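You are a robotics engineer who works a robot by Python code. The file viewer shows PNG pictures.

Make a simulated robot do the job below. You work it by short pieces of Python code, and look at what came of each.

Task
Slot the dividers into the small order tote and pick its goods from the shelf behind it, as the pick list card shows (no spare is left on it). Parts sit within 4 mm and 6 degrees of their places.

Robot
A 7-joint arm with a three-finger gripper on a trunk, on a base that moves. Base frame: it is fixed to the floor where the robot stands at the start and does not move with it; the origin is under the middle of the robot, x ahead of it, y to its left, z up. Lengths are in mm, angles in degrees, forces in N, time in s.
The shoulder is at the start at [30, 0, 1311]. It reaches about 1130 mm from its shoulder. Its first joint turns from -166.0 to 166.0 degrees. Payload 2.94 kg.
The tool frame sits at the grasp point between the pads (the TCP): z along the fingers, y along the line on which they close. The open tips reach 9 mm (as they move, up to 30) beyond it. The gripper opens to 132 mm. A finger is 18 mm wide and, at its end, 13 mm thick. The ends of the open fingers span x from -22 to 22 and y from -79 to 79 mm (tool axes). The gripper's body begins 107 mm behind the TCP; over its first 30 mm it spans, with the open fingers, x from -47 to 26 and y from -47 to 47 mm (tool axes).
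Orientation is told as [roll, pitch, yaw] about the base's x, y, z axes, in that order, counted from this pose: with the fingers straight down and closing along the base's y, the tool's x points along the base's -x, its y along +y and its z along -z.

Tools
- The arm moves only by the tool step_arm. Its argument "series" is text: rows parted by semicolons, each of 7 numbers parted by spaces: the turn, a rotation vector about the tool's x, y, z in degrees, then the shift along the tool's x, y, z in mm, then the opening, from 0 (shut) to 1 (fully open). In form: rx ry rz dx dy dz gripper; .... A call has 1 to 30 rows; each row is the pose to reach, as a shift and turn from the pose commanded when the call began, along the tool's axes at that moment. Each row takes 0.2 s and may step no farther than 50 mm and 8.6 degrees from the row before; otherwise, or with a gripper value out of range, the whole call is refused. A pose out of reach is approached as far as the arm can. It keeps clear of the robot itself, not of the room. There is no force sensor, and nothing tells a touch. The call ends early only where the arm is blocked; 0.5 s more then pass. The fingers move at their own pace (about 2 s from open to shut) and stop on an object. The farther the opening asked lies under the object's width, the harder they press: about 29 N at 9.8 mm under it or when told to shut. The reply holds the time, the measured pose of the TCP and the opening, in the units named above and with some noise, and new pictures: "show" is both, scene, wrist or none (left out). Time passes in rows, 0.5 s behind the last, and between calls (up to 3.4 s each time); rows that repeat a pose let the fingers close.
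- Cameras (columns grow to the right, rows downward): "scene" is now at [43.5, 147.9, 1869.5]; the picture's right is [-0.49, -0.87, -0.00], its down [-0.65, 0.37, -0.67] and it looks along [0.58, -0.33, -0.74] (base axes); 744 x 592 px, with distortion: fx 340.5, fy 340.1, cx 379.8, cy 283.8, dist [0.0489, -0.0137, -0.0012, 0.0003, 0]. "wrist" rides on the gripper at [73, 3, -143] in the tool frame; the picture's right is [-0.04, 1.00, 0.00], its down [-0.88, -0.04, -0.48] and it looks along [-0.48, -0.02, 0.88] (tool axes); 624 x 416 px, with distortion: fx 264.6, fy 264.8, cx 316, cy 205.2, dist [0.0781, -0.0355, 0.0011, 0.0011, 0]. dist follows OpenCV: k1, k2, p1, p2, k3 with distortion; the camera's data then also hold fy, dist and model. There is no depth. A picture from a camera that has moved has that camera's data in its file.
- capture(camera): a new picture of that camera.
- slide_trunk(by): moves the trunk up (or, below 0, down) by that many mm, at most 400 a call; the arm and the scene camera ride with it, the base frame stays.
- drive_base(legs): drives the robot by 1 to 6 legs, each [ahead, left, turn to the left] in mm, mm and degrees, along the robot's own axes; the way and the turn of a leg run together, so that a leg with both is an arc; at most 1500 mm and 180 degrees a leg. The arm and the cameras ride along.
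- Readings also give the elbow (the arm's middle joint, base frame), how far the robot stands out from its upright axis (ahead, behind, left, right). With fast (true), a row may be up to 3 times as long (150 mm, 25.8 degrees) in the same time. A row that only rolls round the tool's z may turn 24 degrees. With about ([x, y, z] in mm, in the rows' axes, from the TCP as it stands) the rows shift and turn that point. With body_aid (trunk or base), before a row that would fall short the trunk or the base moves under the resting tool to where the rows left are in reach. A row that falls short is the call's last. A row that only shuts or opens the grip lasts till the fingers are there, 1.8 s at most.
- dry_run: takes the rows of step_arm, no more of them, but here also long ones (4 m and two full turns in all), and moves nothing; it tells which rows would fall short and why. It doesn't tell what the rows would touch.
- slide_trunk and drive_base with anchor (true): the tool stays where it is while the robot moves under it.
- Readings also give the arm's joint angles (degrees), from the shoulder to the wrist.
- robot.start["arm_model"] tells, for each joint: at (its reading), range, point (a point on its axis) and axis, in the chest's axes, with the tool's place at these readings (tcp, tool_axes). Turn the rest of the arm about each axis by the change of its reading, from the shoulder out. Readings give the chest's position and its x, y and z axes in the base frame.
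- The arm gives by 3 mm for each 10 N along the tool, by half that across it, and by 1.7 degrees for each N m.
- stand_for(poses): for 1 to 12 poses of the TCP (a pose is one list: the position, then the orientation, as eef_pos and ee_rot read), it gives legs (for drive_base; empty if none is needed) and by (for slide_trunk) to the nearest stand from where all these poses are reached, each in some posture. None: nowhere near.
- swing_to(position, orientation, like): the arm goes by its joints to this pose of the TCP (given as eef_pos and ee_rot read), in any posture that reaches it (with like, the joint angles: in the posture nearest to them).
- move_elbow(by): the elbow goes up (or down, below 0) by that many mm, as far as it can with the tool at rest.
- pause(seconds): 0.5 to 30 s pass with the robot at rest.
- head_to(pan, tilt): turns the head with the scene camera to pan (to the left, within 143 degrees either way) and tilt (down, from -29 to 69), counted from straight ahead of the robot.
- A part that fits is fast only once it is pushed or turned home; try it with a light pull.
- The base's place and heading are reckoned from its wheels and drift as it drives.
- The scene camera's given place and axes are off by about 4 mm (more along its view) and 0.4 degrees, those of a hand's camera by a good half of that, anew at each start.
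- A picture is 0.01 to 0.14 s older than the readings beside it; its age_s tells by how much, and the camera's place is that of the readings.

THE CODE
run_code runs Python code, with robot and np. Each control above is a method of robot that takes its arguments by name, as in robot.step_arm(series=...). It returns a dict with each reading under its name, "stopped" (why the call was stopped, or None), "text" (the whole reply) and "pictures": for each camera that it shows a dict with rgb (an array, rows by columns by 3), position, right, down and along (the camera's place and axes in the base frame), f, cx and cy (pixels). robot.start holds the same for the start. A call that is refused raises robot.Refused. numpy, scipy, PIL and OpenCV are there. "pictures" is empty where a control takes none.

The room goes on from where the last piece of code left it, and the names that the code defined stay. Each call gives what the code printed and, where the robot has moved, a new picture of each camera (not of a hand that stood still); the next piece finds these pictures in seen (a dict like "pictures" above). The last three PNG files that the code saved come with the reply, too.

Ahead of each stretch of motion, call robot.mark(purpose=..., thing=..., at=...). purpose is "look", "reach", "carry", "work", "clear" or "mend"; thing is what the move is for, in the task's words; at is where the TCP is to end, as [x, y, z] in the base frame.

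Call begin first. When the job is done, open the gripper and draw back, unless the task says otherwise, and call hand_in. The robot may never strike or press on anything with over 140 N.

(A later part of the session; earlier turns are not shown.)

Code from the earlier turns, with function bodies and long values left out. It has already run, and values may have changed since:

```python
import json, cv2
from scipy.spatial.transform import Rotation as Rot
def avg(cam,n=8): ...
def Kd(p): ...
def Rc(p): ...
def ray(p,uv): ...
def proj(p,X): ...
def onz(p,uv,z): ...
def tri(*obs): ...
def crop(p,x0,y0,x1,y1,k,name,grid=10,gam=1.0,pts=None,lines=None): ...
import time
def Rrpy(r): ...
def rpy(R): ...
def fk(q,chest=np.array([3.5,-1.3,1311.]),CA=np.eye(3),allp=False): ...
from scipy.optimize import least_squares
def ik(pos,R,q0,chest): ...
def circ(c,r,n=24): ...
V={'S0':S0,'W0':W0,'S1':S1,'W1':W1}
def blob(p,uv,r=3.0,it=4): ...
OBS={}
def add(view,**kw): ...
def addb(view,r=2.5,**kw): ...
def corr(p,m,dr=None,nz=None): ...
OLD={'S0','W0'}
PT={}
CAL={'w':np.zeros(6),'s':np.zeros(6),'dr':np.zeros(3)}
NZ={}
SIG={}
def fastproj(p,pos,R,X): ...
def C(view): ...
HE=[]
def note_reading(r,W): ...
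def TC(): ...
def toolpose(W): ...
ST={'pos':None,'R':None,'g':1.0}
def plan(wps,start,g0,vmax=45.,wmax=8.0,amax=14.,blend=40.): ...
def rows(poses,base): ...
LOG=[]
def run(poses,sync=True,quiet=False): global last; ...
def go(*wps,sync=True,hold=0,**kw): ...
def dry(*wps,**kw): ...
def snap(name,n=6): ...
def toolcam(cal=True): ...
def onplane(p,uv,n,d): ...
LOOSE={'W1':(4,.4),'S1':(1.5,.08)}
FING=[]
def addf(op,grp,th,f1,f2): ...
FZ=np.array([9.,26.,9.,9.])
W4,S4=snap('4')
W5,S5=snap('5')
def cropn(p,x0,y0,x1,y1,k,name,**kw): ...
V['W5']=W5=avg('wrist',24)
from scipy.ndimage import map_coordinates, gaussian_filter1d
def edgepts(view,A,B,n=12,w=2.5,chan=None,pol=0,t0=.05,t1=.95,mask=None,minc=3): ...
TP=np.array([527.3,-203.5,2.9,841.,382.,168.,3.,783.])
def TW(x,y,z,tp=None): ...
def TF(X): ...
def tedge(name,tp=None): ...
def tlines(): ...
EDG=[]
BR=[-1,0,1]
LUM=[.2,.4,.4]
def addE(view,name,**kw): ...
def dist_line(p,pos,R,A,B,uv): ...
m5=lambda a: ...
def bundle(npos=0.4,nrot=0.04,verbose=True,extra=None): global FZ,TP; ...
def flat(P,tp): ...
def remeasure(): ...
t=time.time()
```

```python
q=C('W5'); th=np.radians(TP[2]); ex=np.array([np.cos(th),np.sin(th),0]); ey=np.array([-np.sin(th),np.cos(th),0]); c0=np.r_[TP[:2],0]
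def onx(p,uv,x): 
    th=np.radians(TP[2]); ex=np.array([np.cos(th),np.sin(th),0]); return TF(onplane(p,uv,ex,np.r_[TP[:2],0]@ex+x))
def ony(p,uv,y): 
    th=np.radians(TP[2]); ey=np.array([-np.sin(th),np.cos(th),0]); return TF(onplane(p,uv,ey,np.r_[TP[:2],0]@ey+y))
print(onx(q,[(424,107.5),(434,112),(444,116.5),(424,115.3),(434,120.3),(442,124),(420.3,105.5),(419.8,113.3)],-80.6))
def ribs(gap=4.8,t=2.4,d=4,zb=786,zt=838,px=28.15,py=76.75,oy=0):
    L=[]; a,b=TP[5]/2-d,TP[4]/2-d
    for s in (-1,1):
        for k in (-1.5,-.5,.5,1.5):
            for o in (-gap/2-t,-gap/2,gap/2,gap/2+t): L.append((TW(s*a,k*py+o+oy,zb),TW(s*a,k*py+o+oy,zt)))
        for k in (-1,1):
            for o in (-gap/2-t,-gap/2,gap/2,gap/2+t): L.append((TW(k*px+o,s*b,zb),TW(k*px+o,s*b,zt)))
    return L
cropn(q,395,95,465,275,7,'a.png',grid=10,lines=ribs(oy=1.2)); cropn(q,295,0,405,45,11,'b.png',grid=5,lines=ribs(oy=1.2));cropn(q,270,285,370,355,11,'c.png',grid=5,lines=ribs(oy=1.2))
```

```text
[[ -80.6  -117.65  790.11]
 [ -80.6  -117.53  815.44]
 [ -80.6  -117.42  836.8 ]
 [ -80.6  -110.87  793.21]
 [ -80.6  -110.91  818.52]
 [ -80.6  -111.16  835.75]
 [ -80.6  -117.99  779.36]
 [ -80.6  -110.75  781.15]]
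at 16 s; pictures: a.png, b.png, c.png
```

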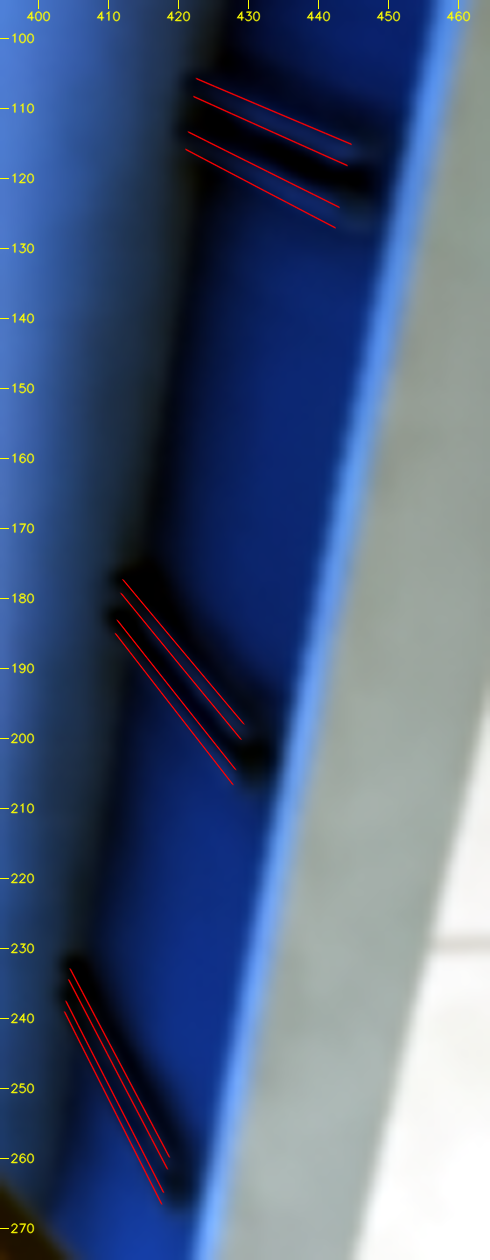

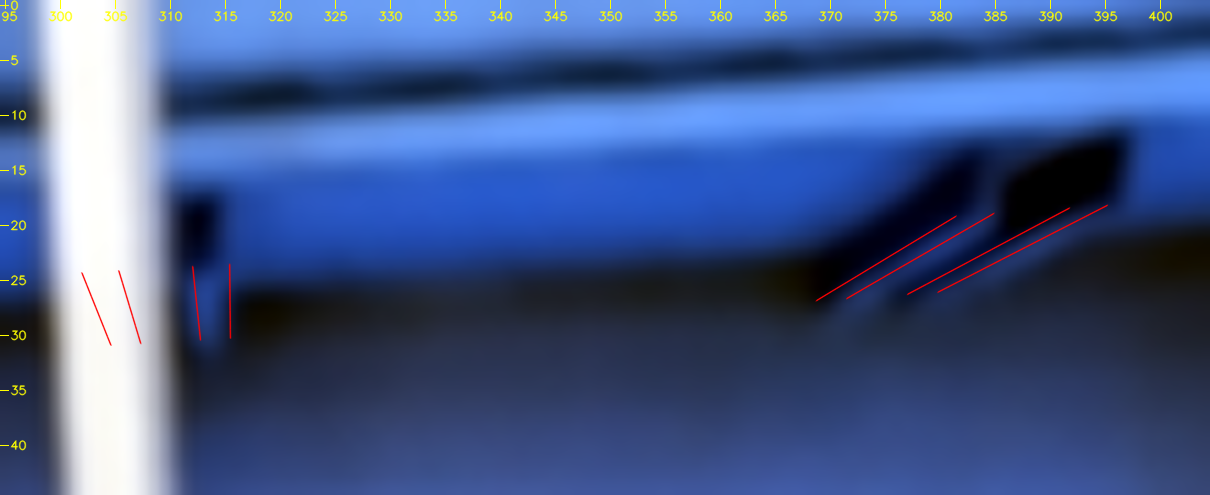

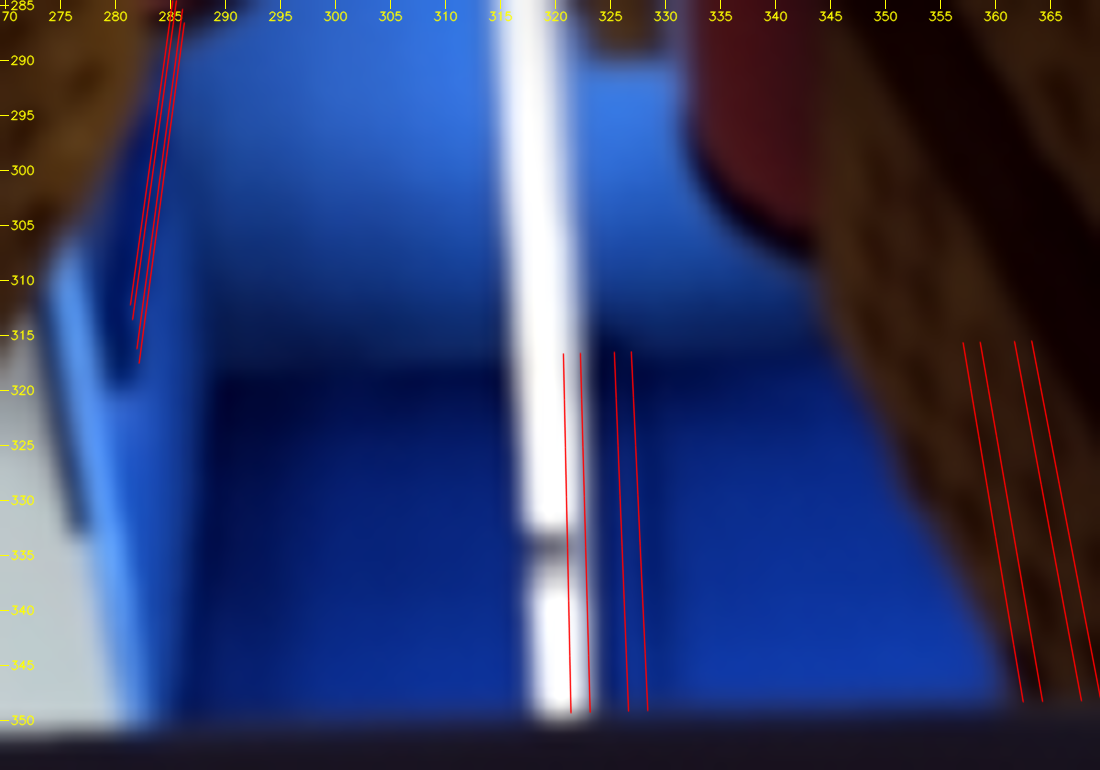

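```python
def prof_edges(p,a,b,chan=[1/3]*3,wd=1.5):
    a,b=np.array(a,float),np.array(b,float); L=np.linalg.norm(b-a); d=(b-a)/L; n=np.array([-d[1],d[0]]); s=np.arange(0,L,.1); img=p['rgbf']@np.array(chan)
    pr=np.mean([map_coordinates(img,[a[1]+s*d[1]+k*n[1],a[0]+s*d[0]+k*n[0]],order=3,mode='nearest') for k in (-wd,0,wd)],0)
    g=gaussian_filter1d(pr,3,order=1,mode='nearest')*10
    return a+s[g.argmin()]*d,a+s[g.argmax()]*d,pr
def heldlong(W,marks=(140,257,335),rowsv=(5,40,80,120,275,300,320)):
    img=W['rgbf']; out=[]
    for v in rowsv:
        u0=302+v*.052; f,r_,pr=prof_edges(W,(u0-12,v),(u0+14,v),chan=[1,0,0]); out.append((v,r_[0],f[0])); 
    out=np.array(out); print(out.T)
    mk=[]
    for v in marks:
        u=np.interp(v,out[:,0],out[:,1])+np.interp(v,[0,340],[3.8,2.2]); f,r_,_=prof_edges(W,(u-.4,v-9),(u+.4,v+9),chan=[1,0,0],wd=1); mk.append((f,r_)); print(f,r_)
    return out,mk
for W in (W4,W5): o,mk=heldlong(W)
for v in (5,40,80,120,300): print(v,W5['rgbf'][v-2:v+3,int(294+v*.052):int(315+v*.052),0].mean(0).round().astype(int),int(294+v*.052))
cropn(C('S5'),305,375,375,430,16,'a.png',grid=5)
```

```text
[[  5.    40.    80.   120.   275.   300.   320.  ]
 [297.66 299.78 301.96 304.64 313.9  315.1  316.74]
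 [305.36 307.08 309.36 311.04 319.9  320.4  321.14]]
[308.81 136.19] [309.19 144.79]
[315.29 254.29] [315.64 262.09]
[318.86 332.69] [318.99 335.69]
[[  5.    40.    80.   120.   275.   300.   320.  ]
 [298.46 300.28 302.66 305.14 314.1  315.3  316.54]
 [308.66 310.08 311.36 311.64 320.2  321.2  322.54]]
[309.2 134.7] [309.65 144.69]
[315.53 254.19] [315.88 262.09]
[318.66 332.69] [318.79 335.69]
5 [100 101 104 113 144 186 213 221 221 221 220 214 200 184 163 132 109 102 100 100 100] 294
40 [ 79  79  81  94 133 180 208 217 218 219 218 209 188 163 129  95  80  78  78  79  80] 296
80 [101 101 102 107 130 170 202 213 215 214 210 197 176 152 125 106 100 100 100 101 102] 298
120 [ 98  99 100 103 115 143 175 192 197 197 191 173 146 124 109 100  98  97  98  98  98] 300
300 [ 82  82  83  83  85  96 134 184 213 221 212 189 155 119  95  88  86  85  84  84  84] 309
at 16 s; pictures: a.png
```

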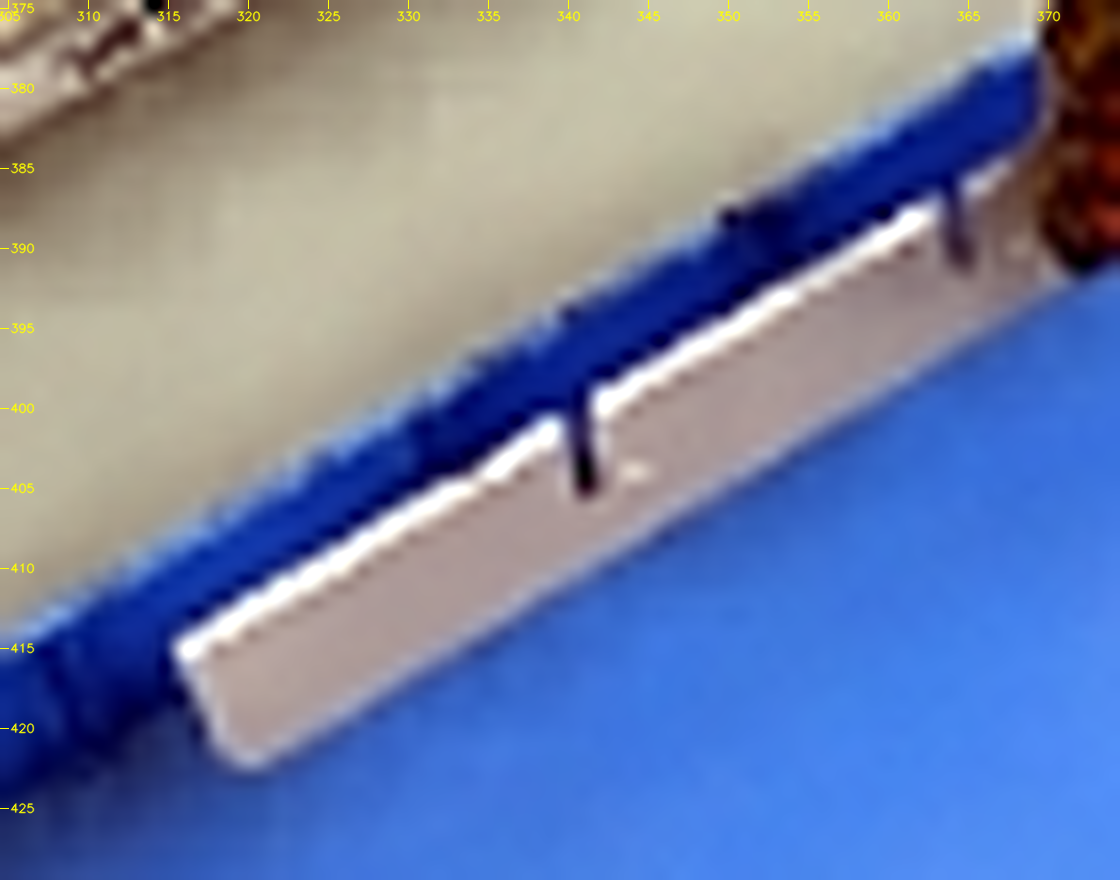

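```python
T=toolcam(); print(T['position'])
for z in (-5.3,-4):
    print(onplane(T,[(309.4,139.7),(315.7,258.1),(319.3,334.2)],[0,0,1],z))
print('left edge',onplane(T,np.c_[o[:,1],o[:,0]],[0,0,1],-5.3)[:,:2].T)
print('right top',onplane(T,[(305.6,5),(307.1,40),(309.3,80),(311.1,120),(320.2,300)],[0,0,1],-5.3)[:,:2].T)
print('right bottom',onplane(T,[(308.8,5),(309.8,40),(311.6,80),(313,120),(321.9,300)],[0,0,1],55)[:,:2].T)
tp5,tR5=toolpose(W5)
q=C('S5'); 
def totool(X,W): p,R=toolpose(W); return (np.array(X)-p)@R
print(totool(onplane(q,[(315.7,415.2),(340.3,400.2),(364,386.2),(330,416.3),(360,398.6),(341,405.5)],tR5[:,1],tR5[:,1]@tp5+1),W5))
print('tool in tote frame',TF(tp5),rpy(tR5))
```

```text
[  74.58    4.41 -142.23]
[[  38.82   -0.21   -5.3 ]
 [ -39.41   -0.09   -5.3 ]
 [-114.7    -0.33   -5.3 ]]
[[  38.48   -0.26   -4.  ]
 [ -40.49   -0.13   -4.  ]
 [-116.5    -0.38   -4.  ]]
left edge [[ 93.49  81.66  66.36  48.65 -53.97 -77.64 -98.57]
 [ -1.86  -1.94  -1.91  -1.83  -1.77  -1.93  -1.86]]
right top [[ 93.37  81.55  66.24  48.53 -77.78]
 [  1.06   1.01   1.16   1.14   1.61]]
right bottom [[ 101.58   84.56   62.5    37.01 -144.94]
 [   1.46    1.19    1.27    1.06    2.14]]
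[[-190.56    1.    -11.09]
 [-116.01    1.    -14.27]
 [ -40.15    1.    -15.01]
 [-154.83    1.     47.96]
 [ -56.29    1.     49.73]
 [-117.05    1.     20.89]]
tool in tote frame [ 28.9  -90.2  927.88] [-0.02  0.01 92.67]
at 16 s; pictures: none, as the robot has not moved
```

```python
RT_=Rrpy([0,0,90+TP[2]])
H=TW(27.6,0.9,906)
r=go((H,RT_,0,30),hold=1)
print(TF(ST['mp']))
```

```text
t 17.7 stop None pos [ 554.54 -199.45  906.88] rpy [ 0.15  0.1  93.06] err [0.77 1.83 0.88] [-0.11  0.15 -0.02] open 3.0 q [-3.7, 19.6, 45.5, 105.2, -0.4, 9.5, -88.8] chest [120.1, -227.3, 1309.8]
[ 28.47   2.68 906.88]
at 18 s; pictures: scene, wrist
```

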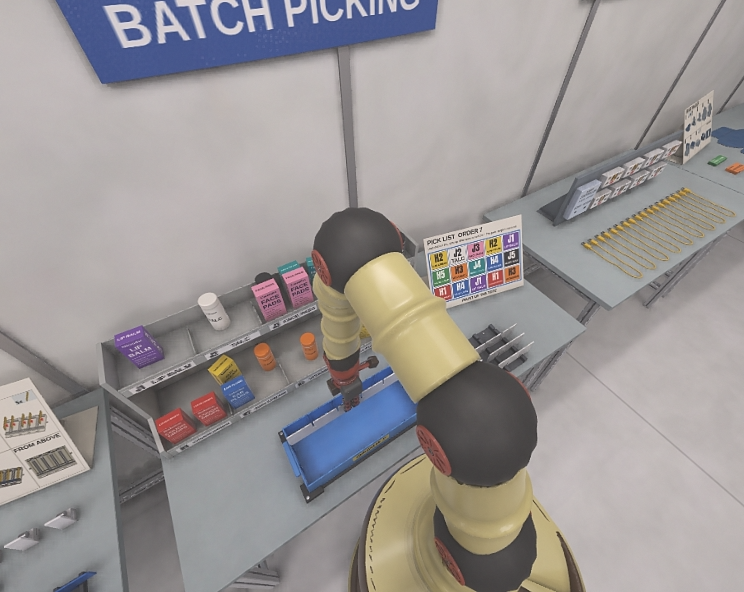

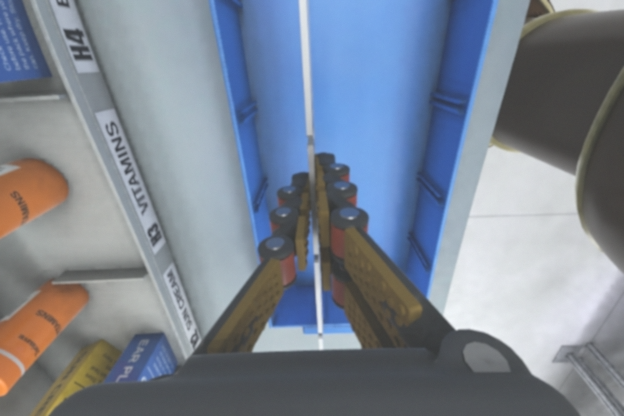

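```python
W6,S6=snap('6',12); tp,tR=toolpose(W6); print(TF(tp),rpy(tR))
print('ends',TF(tp+tR@np.array([190.8,-.4,56])),TF(tp+tR@np.array([-191.2,-.4,56])))
q=C('W6')
for nm,ch in (('Fi',LUM),('Bi',LUM),('Fo',BR),('Bo',BR)):
    P=edgepts('W6',*tedge(nm),chan=ch,mask=lambda a:a[1]<225 or(a[0]>430 and a[1]<290),n=24,w=3); print(nm,dist_line(q,q['position'],Rc(q),*tedge(nm),P).round(1))
crop(q,190,0,510,360,3,'a.png',lines=tlines()+ribs(oy=.9,d=5),grid=20)
crop(C('S6'),265,340,465,510,6,'b.png')
```

```text
[ 28.47   2.68 906.88] [ 0.15  0.1  93.06]
ends [  28.64 -188.21  851.21] [ 28.8  193.79 850.55]
Fi [-0.1 -0.   0.2 -0.   0.1  0.1  0.1  0.3  0.3  0.3  0.   0.4  0.2  0.5]
Bi [0.3 0.5 0.3 0.4 0.3 0.5 0.5 0.4 0.5 0.2 0.4]
Fo [-0.3 -0.1 -0.1 -0.2 -0.  -0.  -0.1  0.1  0.1 -0.   0.1  0.1  0.2  0.2  0.3  0.2]
Bo [0.3 0.2 0.4 0.4 0.5 0.4 0.5 0.6 0.5 0.7 0.6]
at 18 s; pictures: a.png, b.png
```

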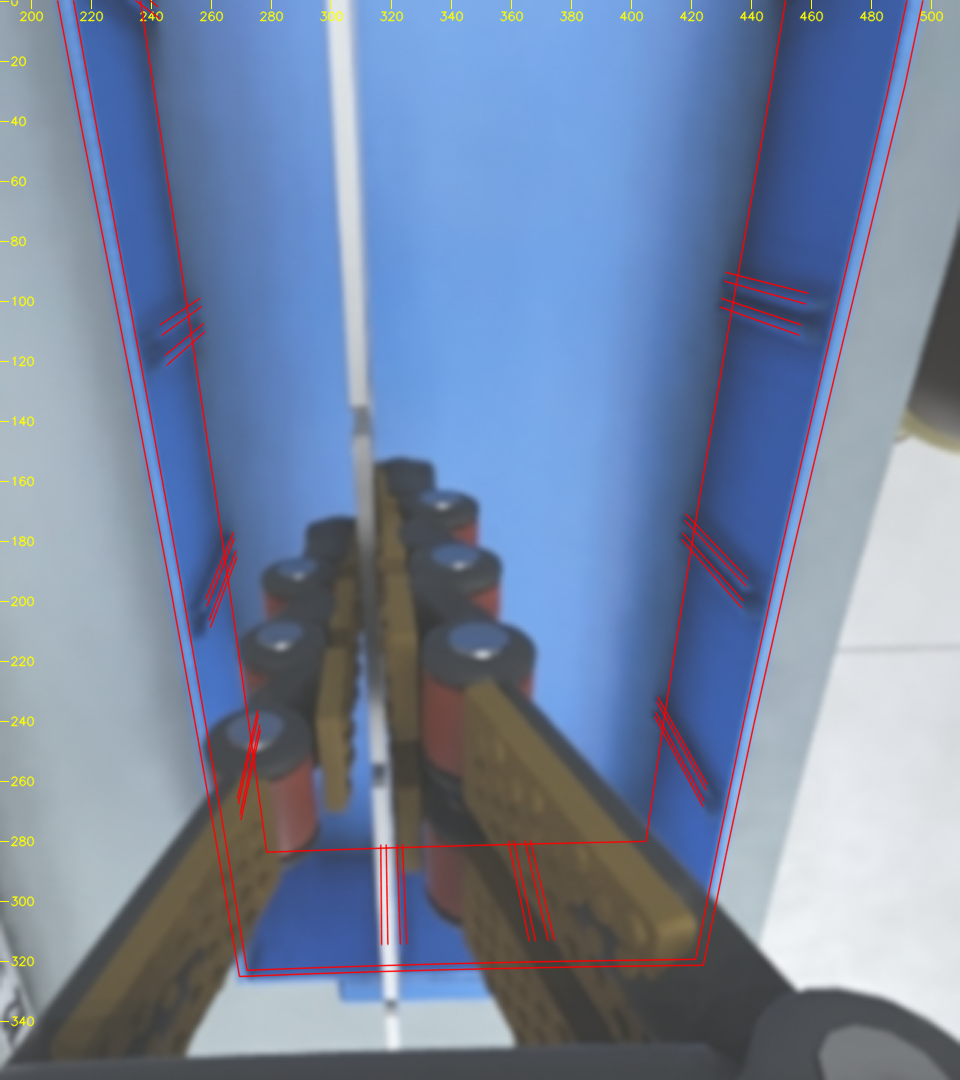

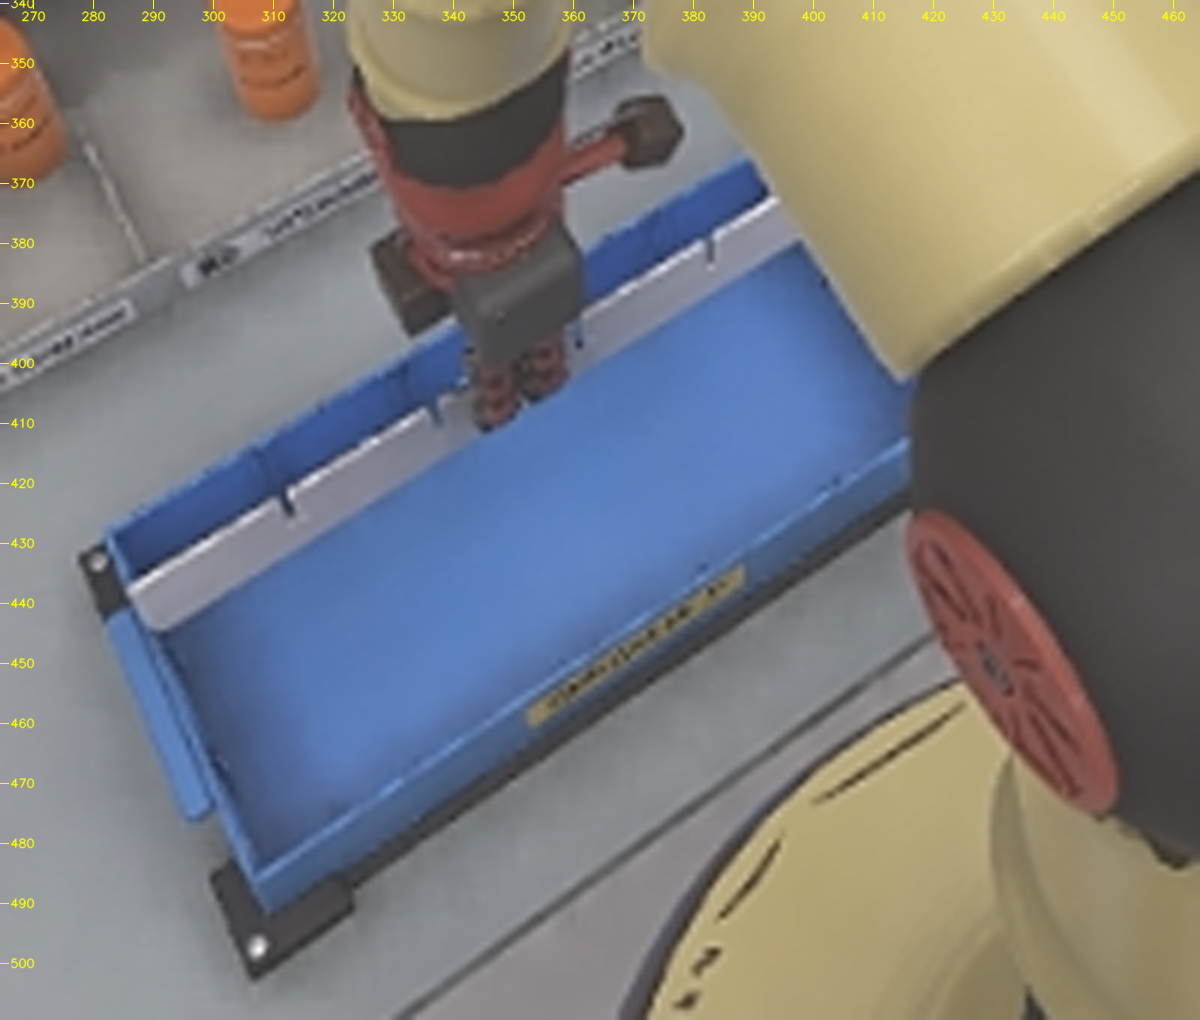

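```python
TP_fit=TP.copy()
TP[:2]=TW(0,0.9,0)[:2]; TP[4]=382.6; TP[7]=780
r=go((TW(27.7,0,901),RT_,0,6),(TW(27.7,0,884),RT_,0,7),blend=2,sync=False)
print(TF(ST['mp']))
W=r['pictures']['wrist']; W['rgbf']=W['rgb'].astype(float); heldlong(W);
```

```text
t 19.0 stop None pos [ 554.37 -201.72  884.09] rpy [-0.12  0.14 92.94] err [ 0.49 -0.45  0.09] [-0.14 -0.13 -0.14] open 3.0 q [-3.5, 22.4, 46.8, 103.3, -0.5, 7.1, -88.8] chest [120.2, -227.1, 1309.8]
[ 28.17  -0.48 884.09]
[[  5.    40.    80.   120.   275.   300.   320.  ]
 [299.46 301.38 303.66 305.84 314.4  315.7  316.84]
 [307.56 308.98 310.66 312.34 320.1  321.3  322.04]]
[309.85 134.7 ] [310.3  144.89]
[315.87 254.19] [316.23 262.19]
[318.96 332.69] [319.09 335.59]
at 19 s; pictures: scene, wrist
```

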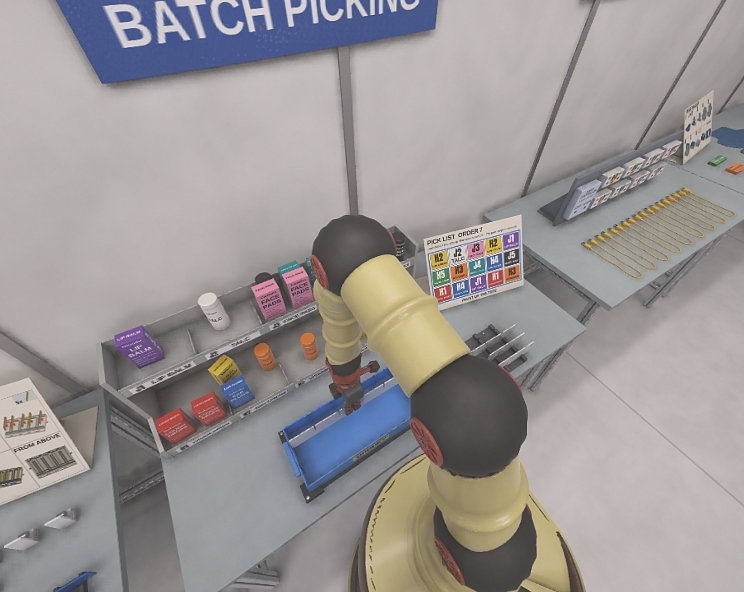

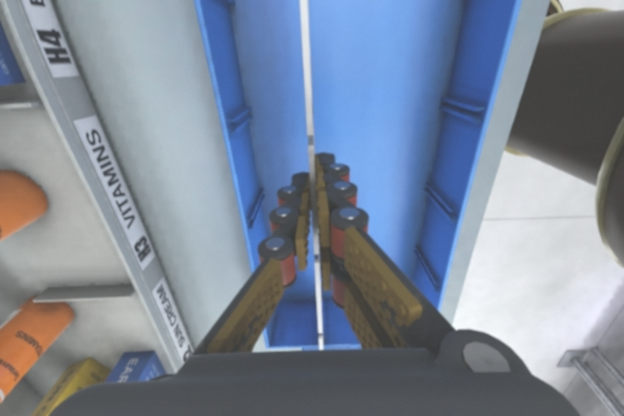

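```python
r=go((TW(27.5,0.2,845),RT_,0,16),(TW(27.5,0.2,833.5),RT_,0,6),blend=2,sync=False)
print(TF(ST['mp']))
W=r['pictures']['wrist']; W['rgbf']=W['rgb'].astype(float); heldlong(W);
S=r['pictures'].get('scene') or robot.capture(camera='scene')['pictures']['scene']
crop(S,265,340,465,510,6,'b.png')
```

```text
t 20.5 stop None pos [ 553.32 -202.26  836.86] rpy [ 0.01  0.09 92.99] err [-0.34 -1.17  3.36] [-0.09  0.01 -0.09] open 3.0 q [-3.4, 28.7, 48.6, 98.7, 0.1, 3.8, -89.5] chest [120.6, -226.2, 1309.4]
[ 27.1   -0.95 836.86]
[[  5.    40.    80.   120.   275.   300.   320.  ]
 [298.96 300.78 303.16 305.44 314.2  315.4  316.64]
 [306.86 308.68 310.66 311.94 319.8  320.8  322.04]]
[309.48 134.7 ] [309.92 144.59]
[315.66 254.39] [315.99 261.99]
[318.77 332.89] [318.9  335.79]
at 21 s; pictures: scene, wrist, b.png
```

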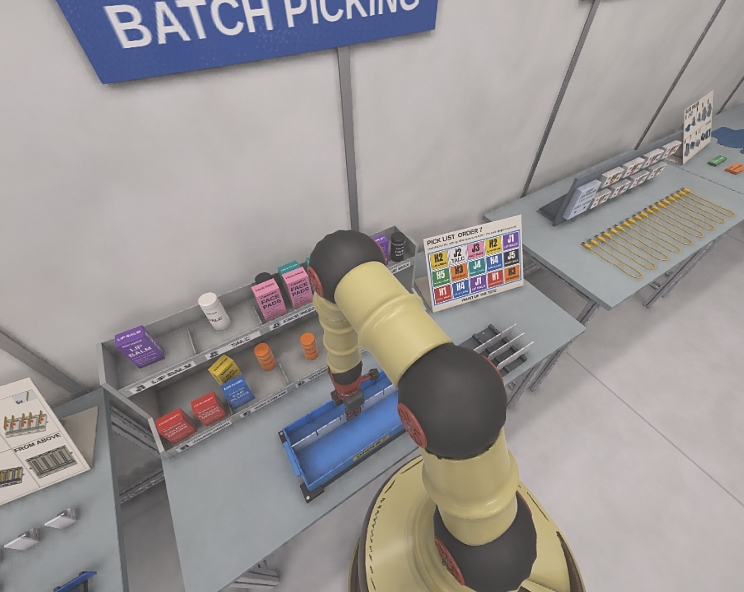

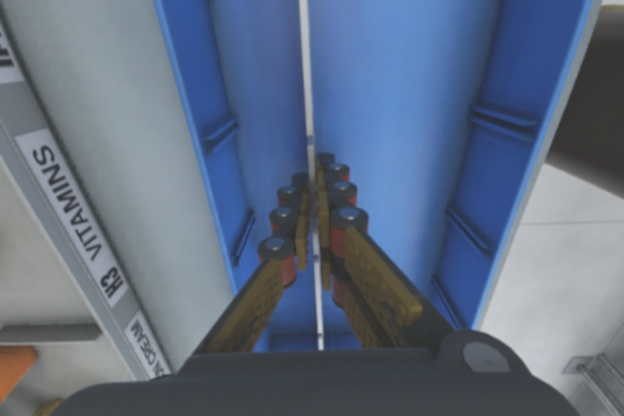

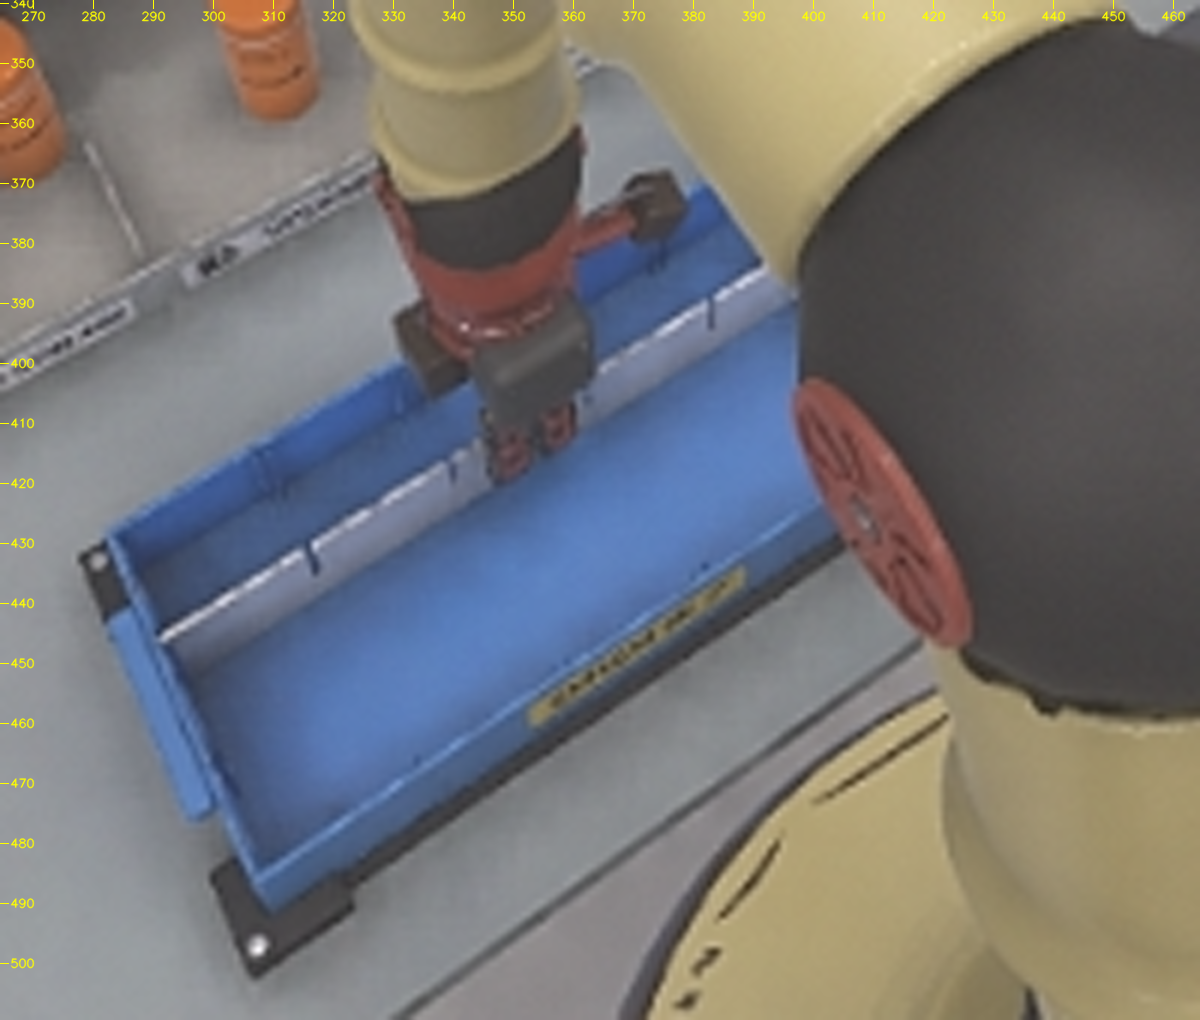

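```python
robot.mark(purpose='work',thing='long divider',at=TW(27.5,0,836).round().tolist())
V['W7']=avg('wrist',8)
r=go((TW(27.5,0.2,829.5),RT_,0,5),sync=False); W=r['pictures']['wrist']; W['rgbf']=W['rgb'].astype(float); heldlong(W);
r=go((TW(27.5,0.2,840),RT_,0,6),sync=False); W=r['pictures']['wrist']; W['rgbf']=W['rgb'].astype(float); heldlong(W);
```

```text
t 20.9 stop None pos [ 554.33 -203.02  836.94] rpy [-0.01  0.17 93.03] err [ 0.67 -1.94  7.44] [-0.16 -0.02 -0.05] open 3.0 q [-3.4, 28.8, 48.5, 98.4, -0.6, 4.1, -88.7] chest [118.1, -226.8, 1310.4]
[[  5.    40.    80.   120.   275.   300.   320.  ]
 [298.26 300.28 302.36 304.94 313.8  315.   316.14]
 [305.86 307.78 309.56 311.34 320.4  320.4  321.84]]
[309.  134.9] [309.43 144.59]
[315.24 254.19] [315.59 262.09]
[318.28 333.09] [318.4  335.89]
t 21.7 stop None pos [ 553.42 -201.38  839.25] rpy [-0.05  0.14 93.02] err [-0.25 -0.29 -0.75] [-0.14 -0.06 -0.07] open 3.0 q [-3.5, 28.0, 48.7, 99.1, -1.3, 3.7, -88.0] chest [122.7, -226.6, 1310.5]
[[  5.    40.    80.   120.   275.   300.   320.  ]
 [298.66 300.58 302.96 305.24 314.   315.3  316.44]
 [306.46 308.08 310.56 311.74 320.2  320.7  322.04]]
[309.29 135.1 ] [309.72 144.59]
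[315.45 254.19] [315.8  262.09]
[318.58 333.19] [318.71 335.99]
at 22 s; pictures: scene, wrist
```

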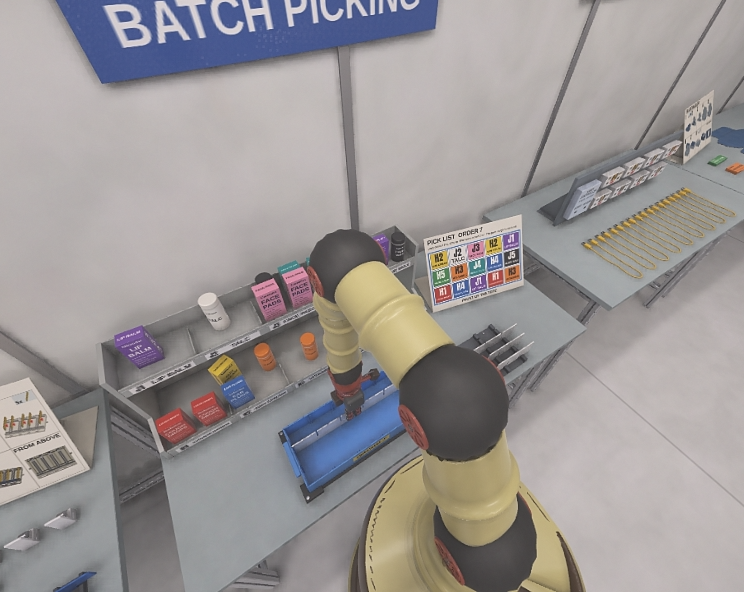

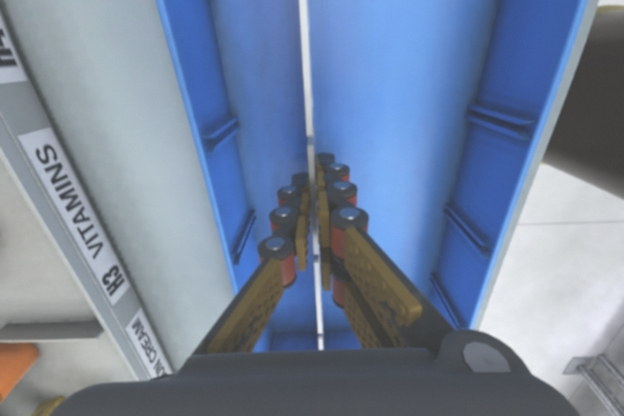

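```python
P_=TW(27.5,0.2,835.5)
run([(P_,RT_,0),(P_,RT_,0)],sync=False,quiet=True)
robot.mark(purpose='clear',thing='long divider',at=TW(20,-30,905).round().tolist())
ps=[(P_,RT_,0.15)]
ps+=plan([(TW(27.5,0.2,890),RT_,0.17,30)],(P_,RT_),0.15)[:0]
c3=(PT['g3b']+PT['g3c'])/2; print(c3)
run(ps,sync=False)
robot.mark(purpose='reach',thing='long divider',at=[535,-672,837])
r=go((TW(27.5,0.2,910),RT_,0.17,35),([c3[0],c3[1],898],RT_,0.17),blend=30)
```

```text
[ 535.04 -672.45  842.14]
t 23.2 stop None pos [ 552.46 -202.69  834.45] rpy [-0.03  0.2  92.96] err [-1.2  -1.6  -1.05] [-0.2  -0.04 -0.12] open 20.3 q [-3.5, 28.7, 49.0, 98.6, -1.8, 3.4, -87.5] chest [122.3, -226.6, 1310.6]
t 27.5 stop None pos [ 535.38 -674.28  899.25] rpy [-0.14  0.09 93.04] err [ 0.33 -1.83  1.25] [-0.09 -0.15 -0.04] open 21.9 q [49.1, 37.0, 35.3, 80.5, 0.3, 26.8, -142.2] chest [120.4, -232.1, 1310.5]
at 28 s; pictures: scene, wrist
```

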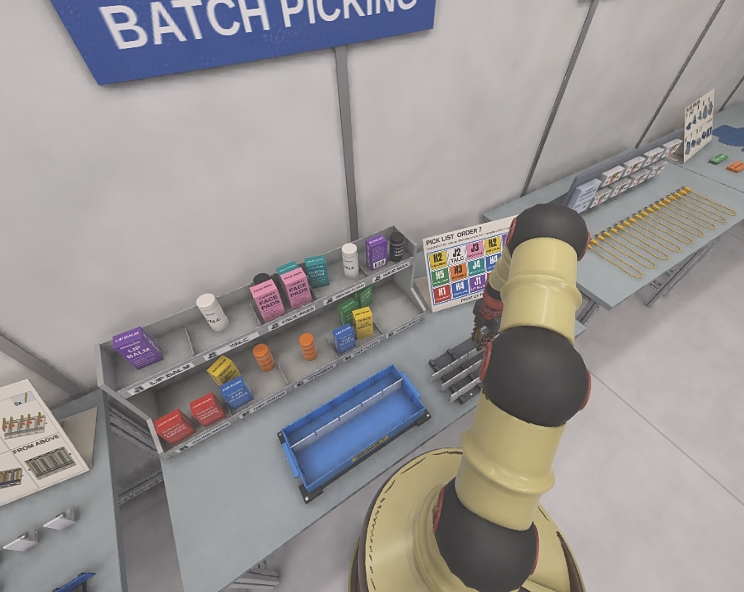

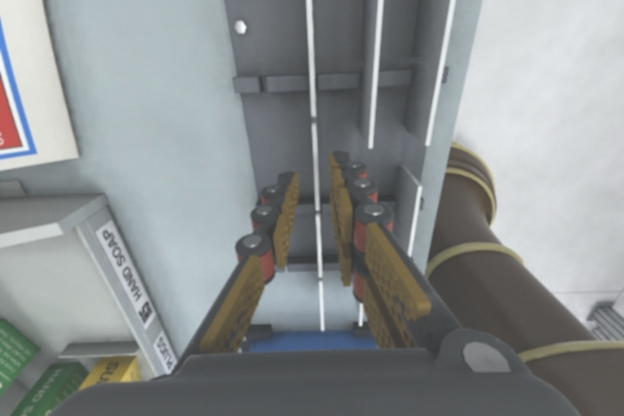

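```python
W8,S8=snap('8'); q=C('W8')
crop(q,280,0,480,340,4,'a.png',pts=[PT[k] for k in PT if k[0] in 'dg' and k[1]!='4' and k not in('d1bR','d2bR','d3R','g3d')])
crop(C('S8'),265,340,465,510,6,'b.png',lines=[(TW(28.15,-191,842),TW(28.15,191,842))][:0])
o,mk=heldlong(dict(W8),marks=(120,212,279),rowsv=(5,40,80,160,250,300,320)) if False else (0,0)
for k in ('g3a','g3b','g3c'):
    u,v=proj(q,PT[k])[0]; f,r_,_=prof_edges(W8,(u-.3,v-8),(u+.3,v+8),chan=[1,0,0],wd=1); a,b,_=prof_edges(W8,(u-10,v-8),(u+10,v-8),chan=[1,0,0]); print(k,(u,v),(f+r_)/2,(a+b)/2)
```

```text
g3a (np.float64(318.7938267818752), np.float64(278.75132059592005)) [318.79 278.75] [319.84 270.75]
g3b (np.float64(315.8224541929412), np.float64(212.36840696207793)) [315.8  211.81] [316.97 204.37]
g3c (np.float64(311.6826338080706), np.float64(120.60726273596654)) [311.64 119.45] [313.13 112.61]
at 28 s; pictures: a.png, b.png
```

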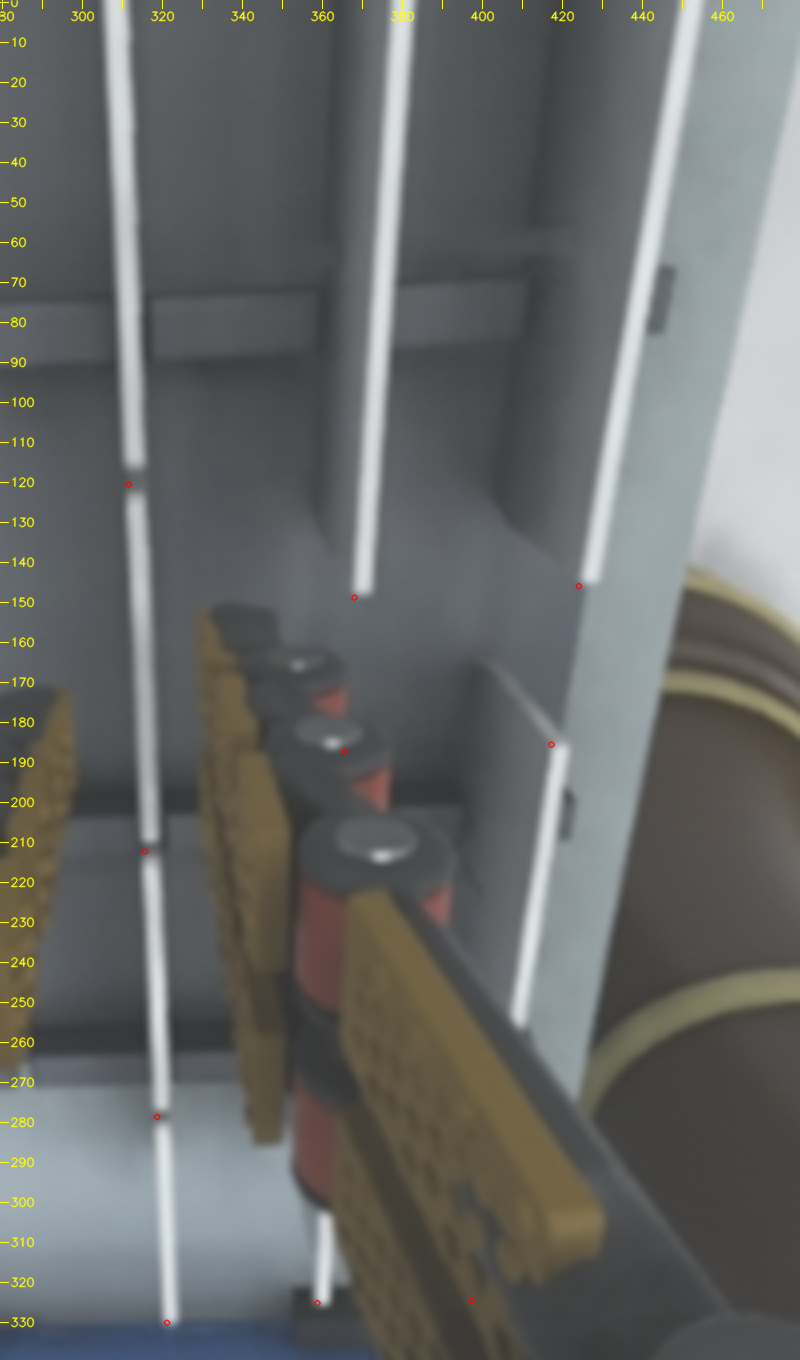

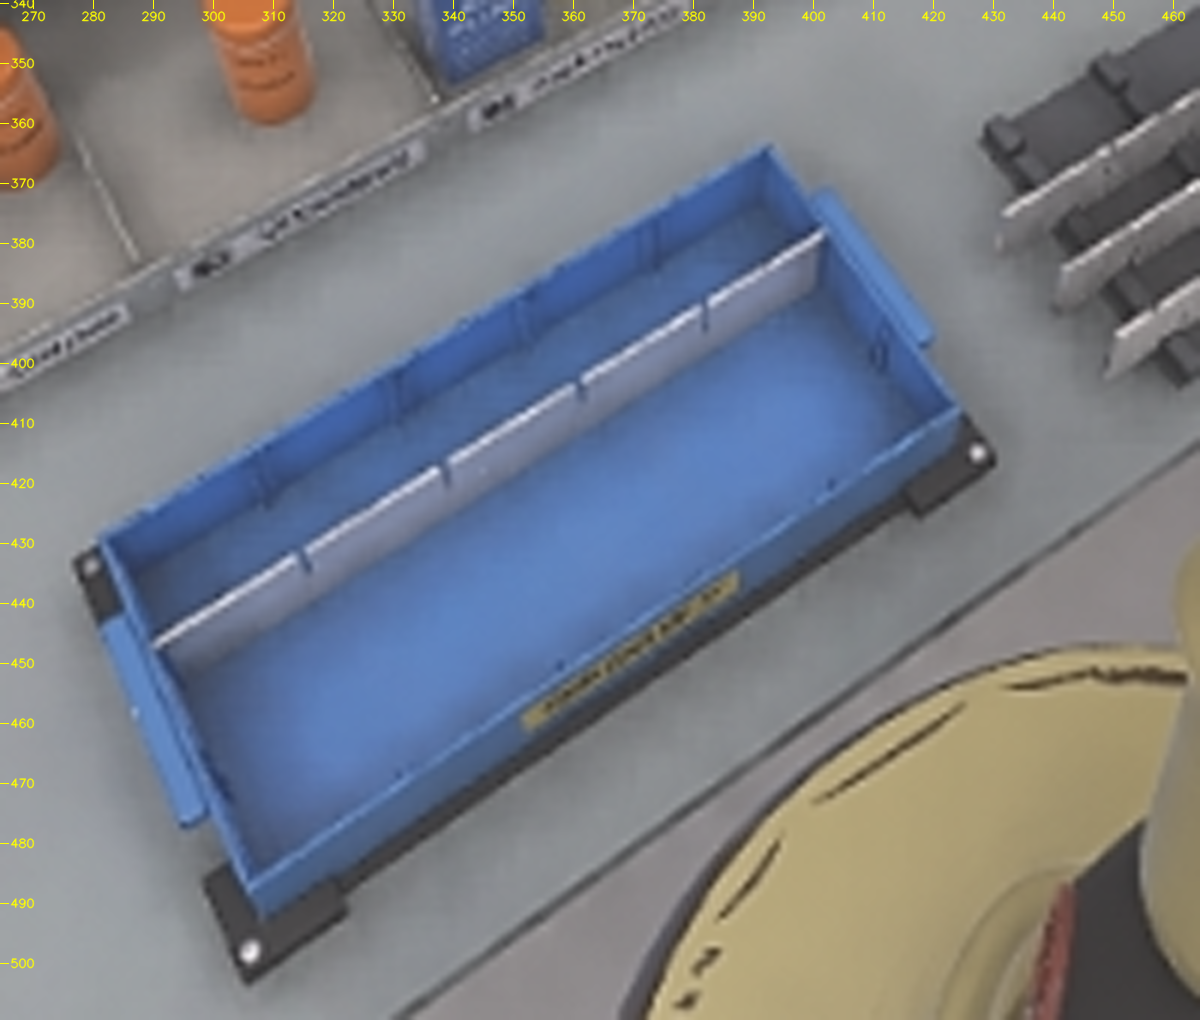

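```python
for v in ('S2','S3','S4','S5','S6','S8'):
    q=C(v) if v not in NZ else corr(V[v],CAL['s']); print(v,V[v]['position'],[ (np.array(blob(V[v],proj(q,PT[k])[0],2))-proj(q,PT[k])[0]).round(2).tolist() for k in ('sFL','sBL','sFR')])
print([ (l[0]['t'],l[0]['robot x, y, heading']) for l in LOG])
print(np.std([h[0] for h in HE],0),TC()[0],len(HE))
print(np.array(blob(W8,(240.5,27),8))-proj(C('W8'),PT['sR2'])[0])
```

```text
S2 [ 161.   -81.4 1869.5] [[-0.02, 0.09], [0.1, 0.02], [-0.07, 0.04]]
S3 [ 162.   -83.2 1869.7] [[0.05, -0.14], [-0.02, -0.17], [-0.11, 0.07]]
S4 [ 162.2  -83.6 1869.7] [[0.14, -0.16], [0.04, -0.21], [-0.05, 0.13]]
S5 [ 162.1  -77.3 1869.2] [[0.23, -0.01], [0.09, 0.09], [0.19, 0.05]]
S6 [ 162.2  -75.8 1869. ] [[0.19, -0.12], [0.43, 0.24], [3.96, -1.23]]
S8 [ 161.4  -83.5 1869.7] [[0.15, -0.1], [0.09, -0.14], [-0.04, -0.06]]
[(7.2, [116.0, -226.6, 0.1]), (9.2, [115.9, -226.6, 0.1]), (11.8, [116.0, -226.6, 0.1]), (16.1, [116.0, -226.6, 0.1]), (17.7, [116.0, -226.6, 0.1]), (19.0, [116.0, -226.6, 0.1]), (20.5, [115.9, -226.6, 0.1]), (20.9, [116.0, -226.6, 0.1]), (21.7, [116.0, -226.6, 0.1]), (22.2, [116.0, -226.6, 0.1]), (23.2, [115.9, -226.6, 0.1]), (27.5, [116.0, -226.6, 0.1])]
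[0.68 0.87 0.83] [  73.25    3.69 -143.54] 14
[ 0.71 -0.49]
at 28 s; pictures: none, as the robot has not moved
```

```python
_tc=(np.mean([h[0] for h in HE[:6]],0),Rot.from_matrix([h[1] for h in HE[:6]]).mean().as_matrix())
def TC(): return _tc
print(toolcam()['position'])
ST['pos'],ST['R']=toolpose(W8)
G=np.array([c3[0]-.6,c3[1]+.2,837.5])
ps=plan([(G,RT_,0.13,25)],(ST['pos'],ST['R']),ST['g']); ps+=[(G,RT_,0.13),(G,RT_,0.0),(G,RT_,0.0)]
r=run(ps,sync=False); W=r['pictures']['wrist']; W['rgbf']=W['rgb'].astype(float); heldlong(W); gz=ST['mp'].copy()
assert 1.5<r['opening']<5
robot.mark(purpose='carry',thing='long divider',at=TW(-28.2,0,837).round().tolist())
r=go((G+[0,0,90],RT_,0,35),(TW(-28.5,-70,922),RT_,0,40),(TW(-28.5,0,907),RT_,0,30),blend=[25,30],hold=1)
print(TF(ST['mp']))
```

```text
[  74.58    4.41 -142.23]
t 29.5 stop None pos [ 534.79 -672.25  837.2 ] rpy [-0.13 -0.15 93.02] err [ 0.35  0.   -0.3 ] [ 0.16 -0.12 -0.07] open 2.8 q [49.1, 43.6, 36.4, 76.5, 0.8, 23.3, -142.6] chest [120.4, -232.0, 1310.6]
[[  5.    40.    80.   120.   275.   300.   320.  ]
 [298.26 300.18 302.36 304.94 313.8  315.   316.54]
 [305.86 307.78 309.66 311.44 319.7  320.2  320.74]]
[308.89 132.4 ] [309.32 142.19]
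[315.16 252.4 ] [315.5  260.19]
[318.59 331.09] [318.73 334.19]
t 34.5 stop None pos [ 496.27 -204.46  905.99] rpy [-0.17  0.01 93.06] err [-1.49 -0.16 -1.01] [-0.   -0.17 -0.03] open 2.8 q [-3.6, 14.9, 49.6, 111.5, 1.9, 3.5, -91.1] chest [119.9, -226.7, 1310.1]
[-29.99  -0.08 905.99]
at 35 s; pictures: scene, wrist
```

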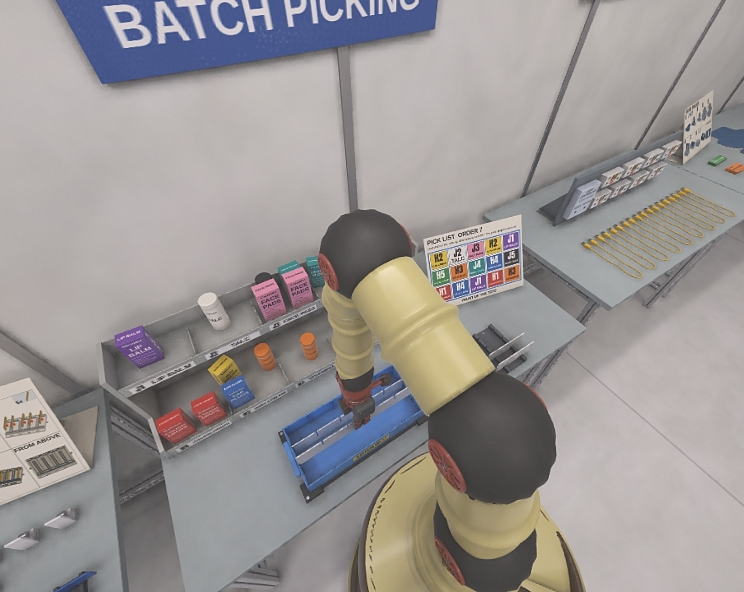

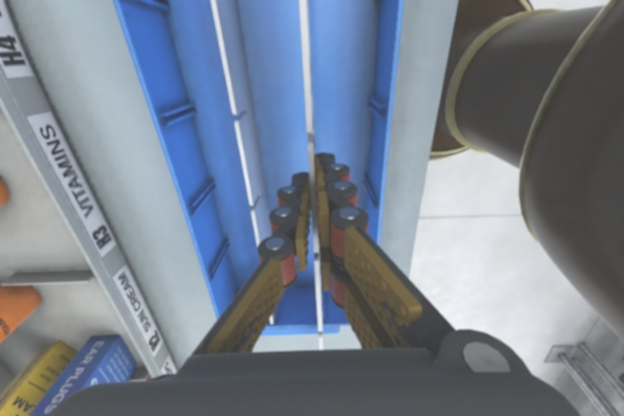

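```python
W9,S9=snap('9',12); tp,tR=toolpose(W9); print(TF(tp),rpy(tR))
o,mk=heldlong(W9); T=toolcam(); z0=gz[2]-842.15
print('z0',z0,'marks',onplane(T,[(a+b)/2 for a,b in mk],[0,0,1],z0)); print('left edge',onplane(T,np.c_[o[:,1],o[:,0]],[0,0,1],z0)[:,:2].T)
q=C('W9')
for nm,ch in (('Fi',LUM),('Bi',LUM),('Fo',BR),('Bo',BR),('Lo',BR)):
    P=edgepts('W9',*tedge(nm),chan=ch,mask=lambda a:a[1]<170 or(a[0]<245 and a[1]<230) or (a[1]>300 and 280<a[0]<345 and abs(a[0]-319)>6),n=24,w=3); print(nm,dist_line(q,q['position'],Rc(q),*tedge(nm),P).round(1) if len(P) else '')
crop(q,120,0,460,360,3,'a.png',lines=tlines()+ribs(d=5),grid=20)
crop(q,120,0,460,360,3,'b.png',grid=20)
```

```text
[-29.99  -0.08 905.99] [-0.17  0.01 93.06]
[[  5.    40.    80.   120.   275.   300.   320.  ]
 [298.86 300.78 303.26 305.44 314.3  315.5  316.84]
 [306.66 308.48 310.26 311.74 320.2  321.4  322.24]]
[309.37 132.1 ] [309.83 142.29]
[315.66 252.4 ] [316.   260.19]
[318.89 331.09] [319.01 333.89]
z0 -4.950479249320665 marks [[  40.01   -0.05   -4.95]
 [ -38.2     0.05   -4.95]
 [-113.18   -0.55   -4.95]]
left edge [[ 93.53  81.67  66.32  48.58 -54.3  -78.03 -99.02]
 [ -1.71  -1.74  -1.65  -1.69  -1.65  -1.8   -1.65]]
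Fi [1.5 1.5 1.3 1.7 1.7 1.9 1.7]
Bi [-0.6 -0.7 -0.8 -0.7 -0.8 -0.6 -0.6 -0.8 -0.5 -0.9 -0.6]
Fo [1.3 1.3 1.3 1.5 1.6 1.6 1.7]
Bo [-0.5 -0.5 -0.4 -0.4 -0.4 -0.4 -0.4 -0.4 -0.4 -0.4 -0.4]
Lo [2.2 2.3 2.4 2.3 2.4 2.3 2.3 2.2 0.2]
at 35 s; pictures: a.png, b.png
```

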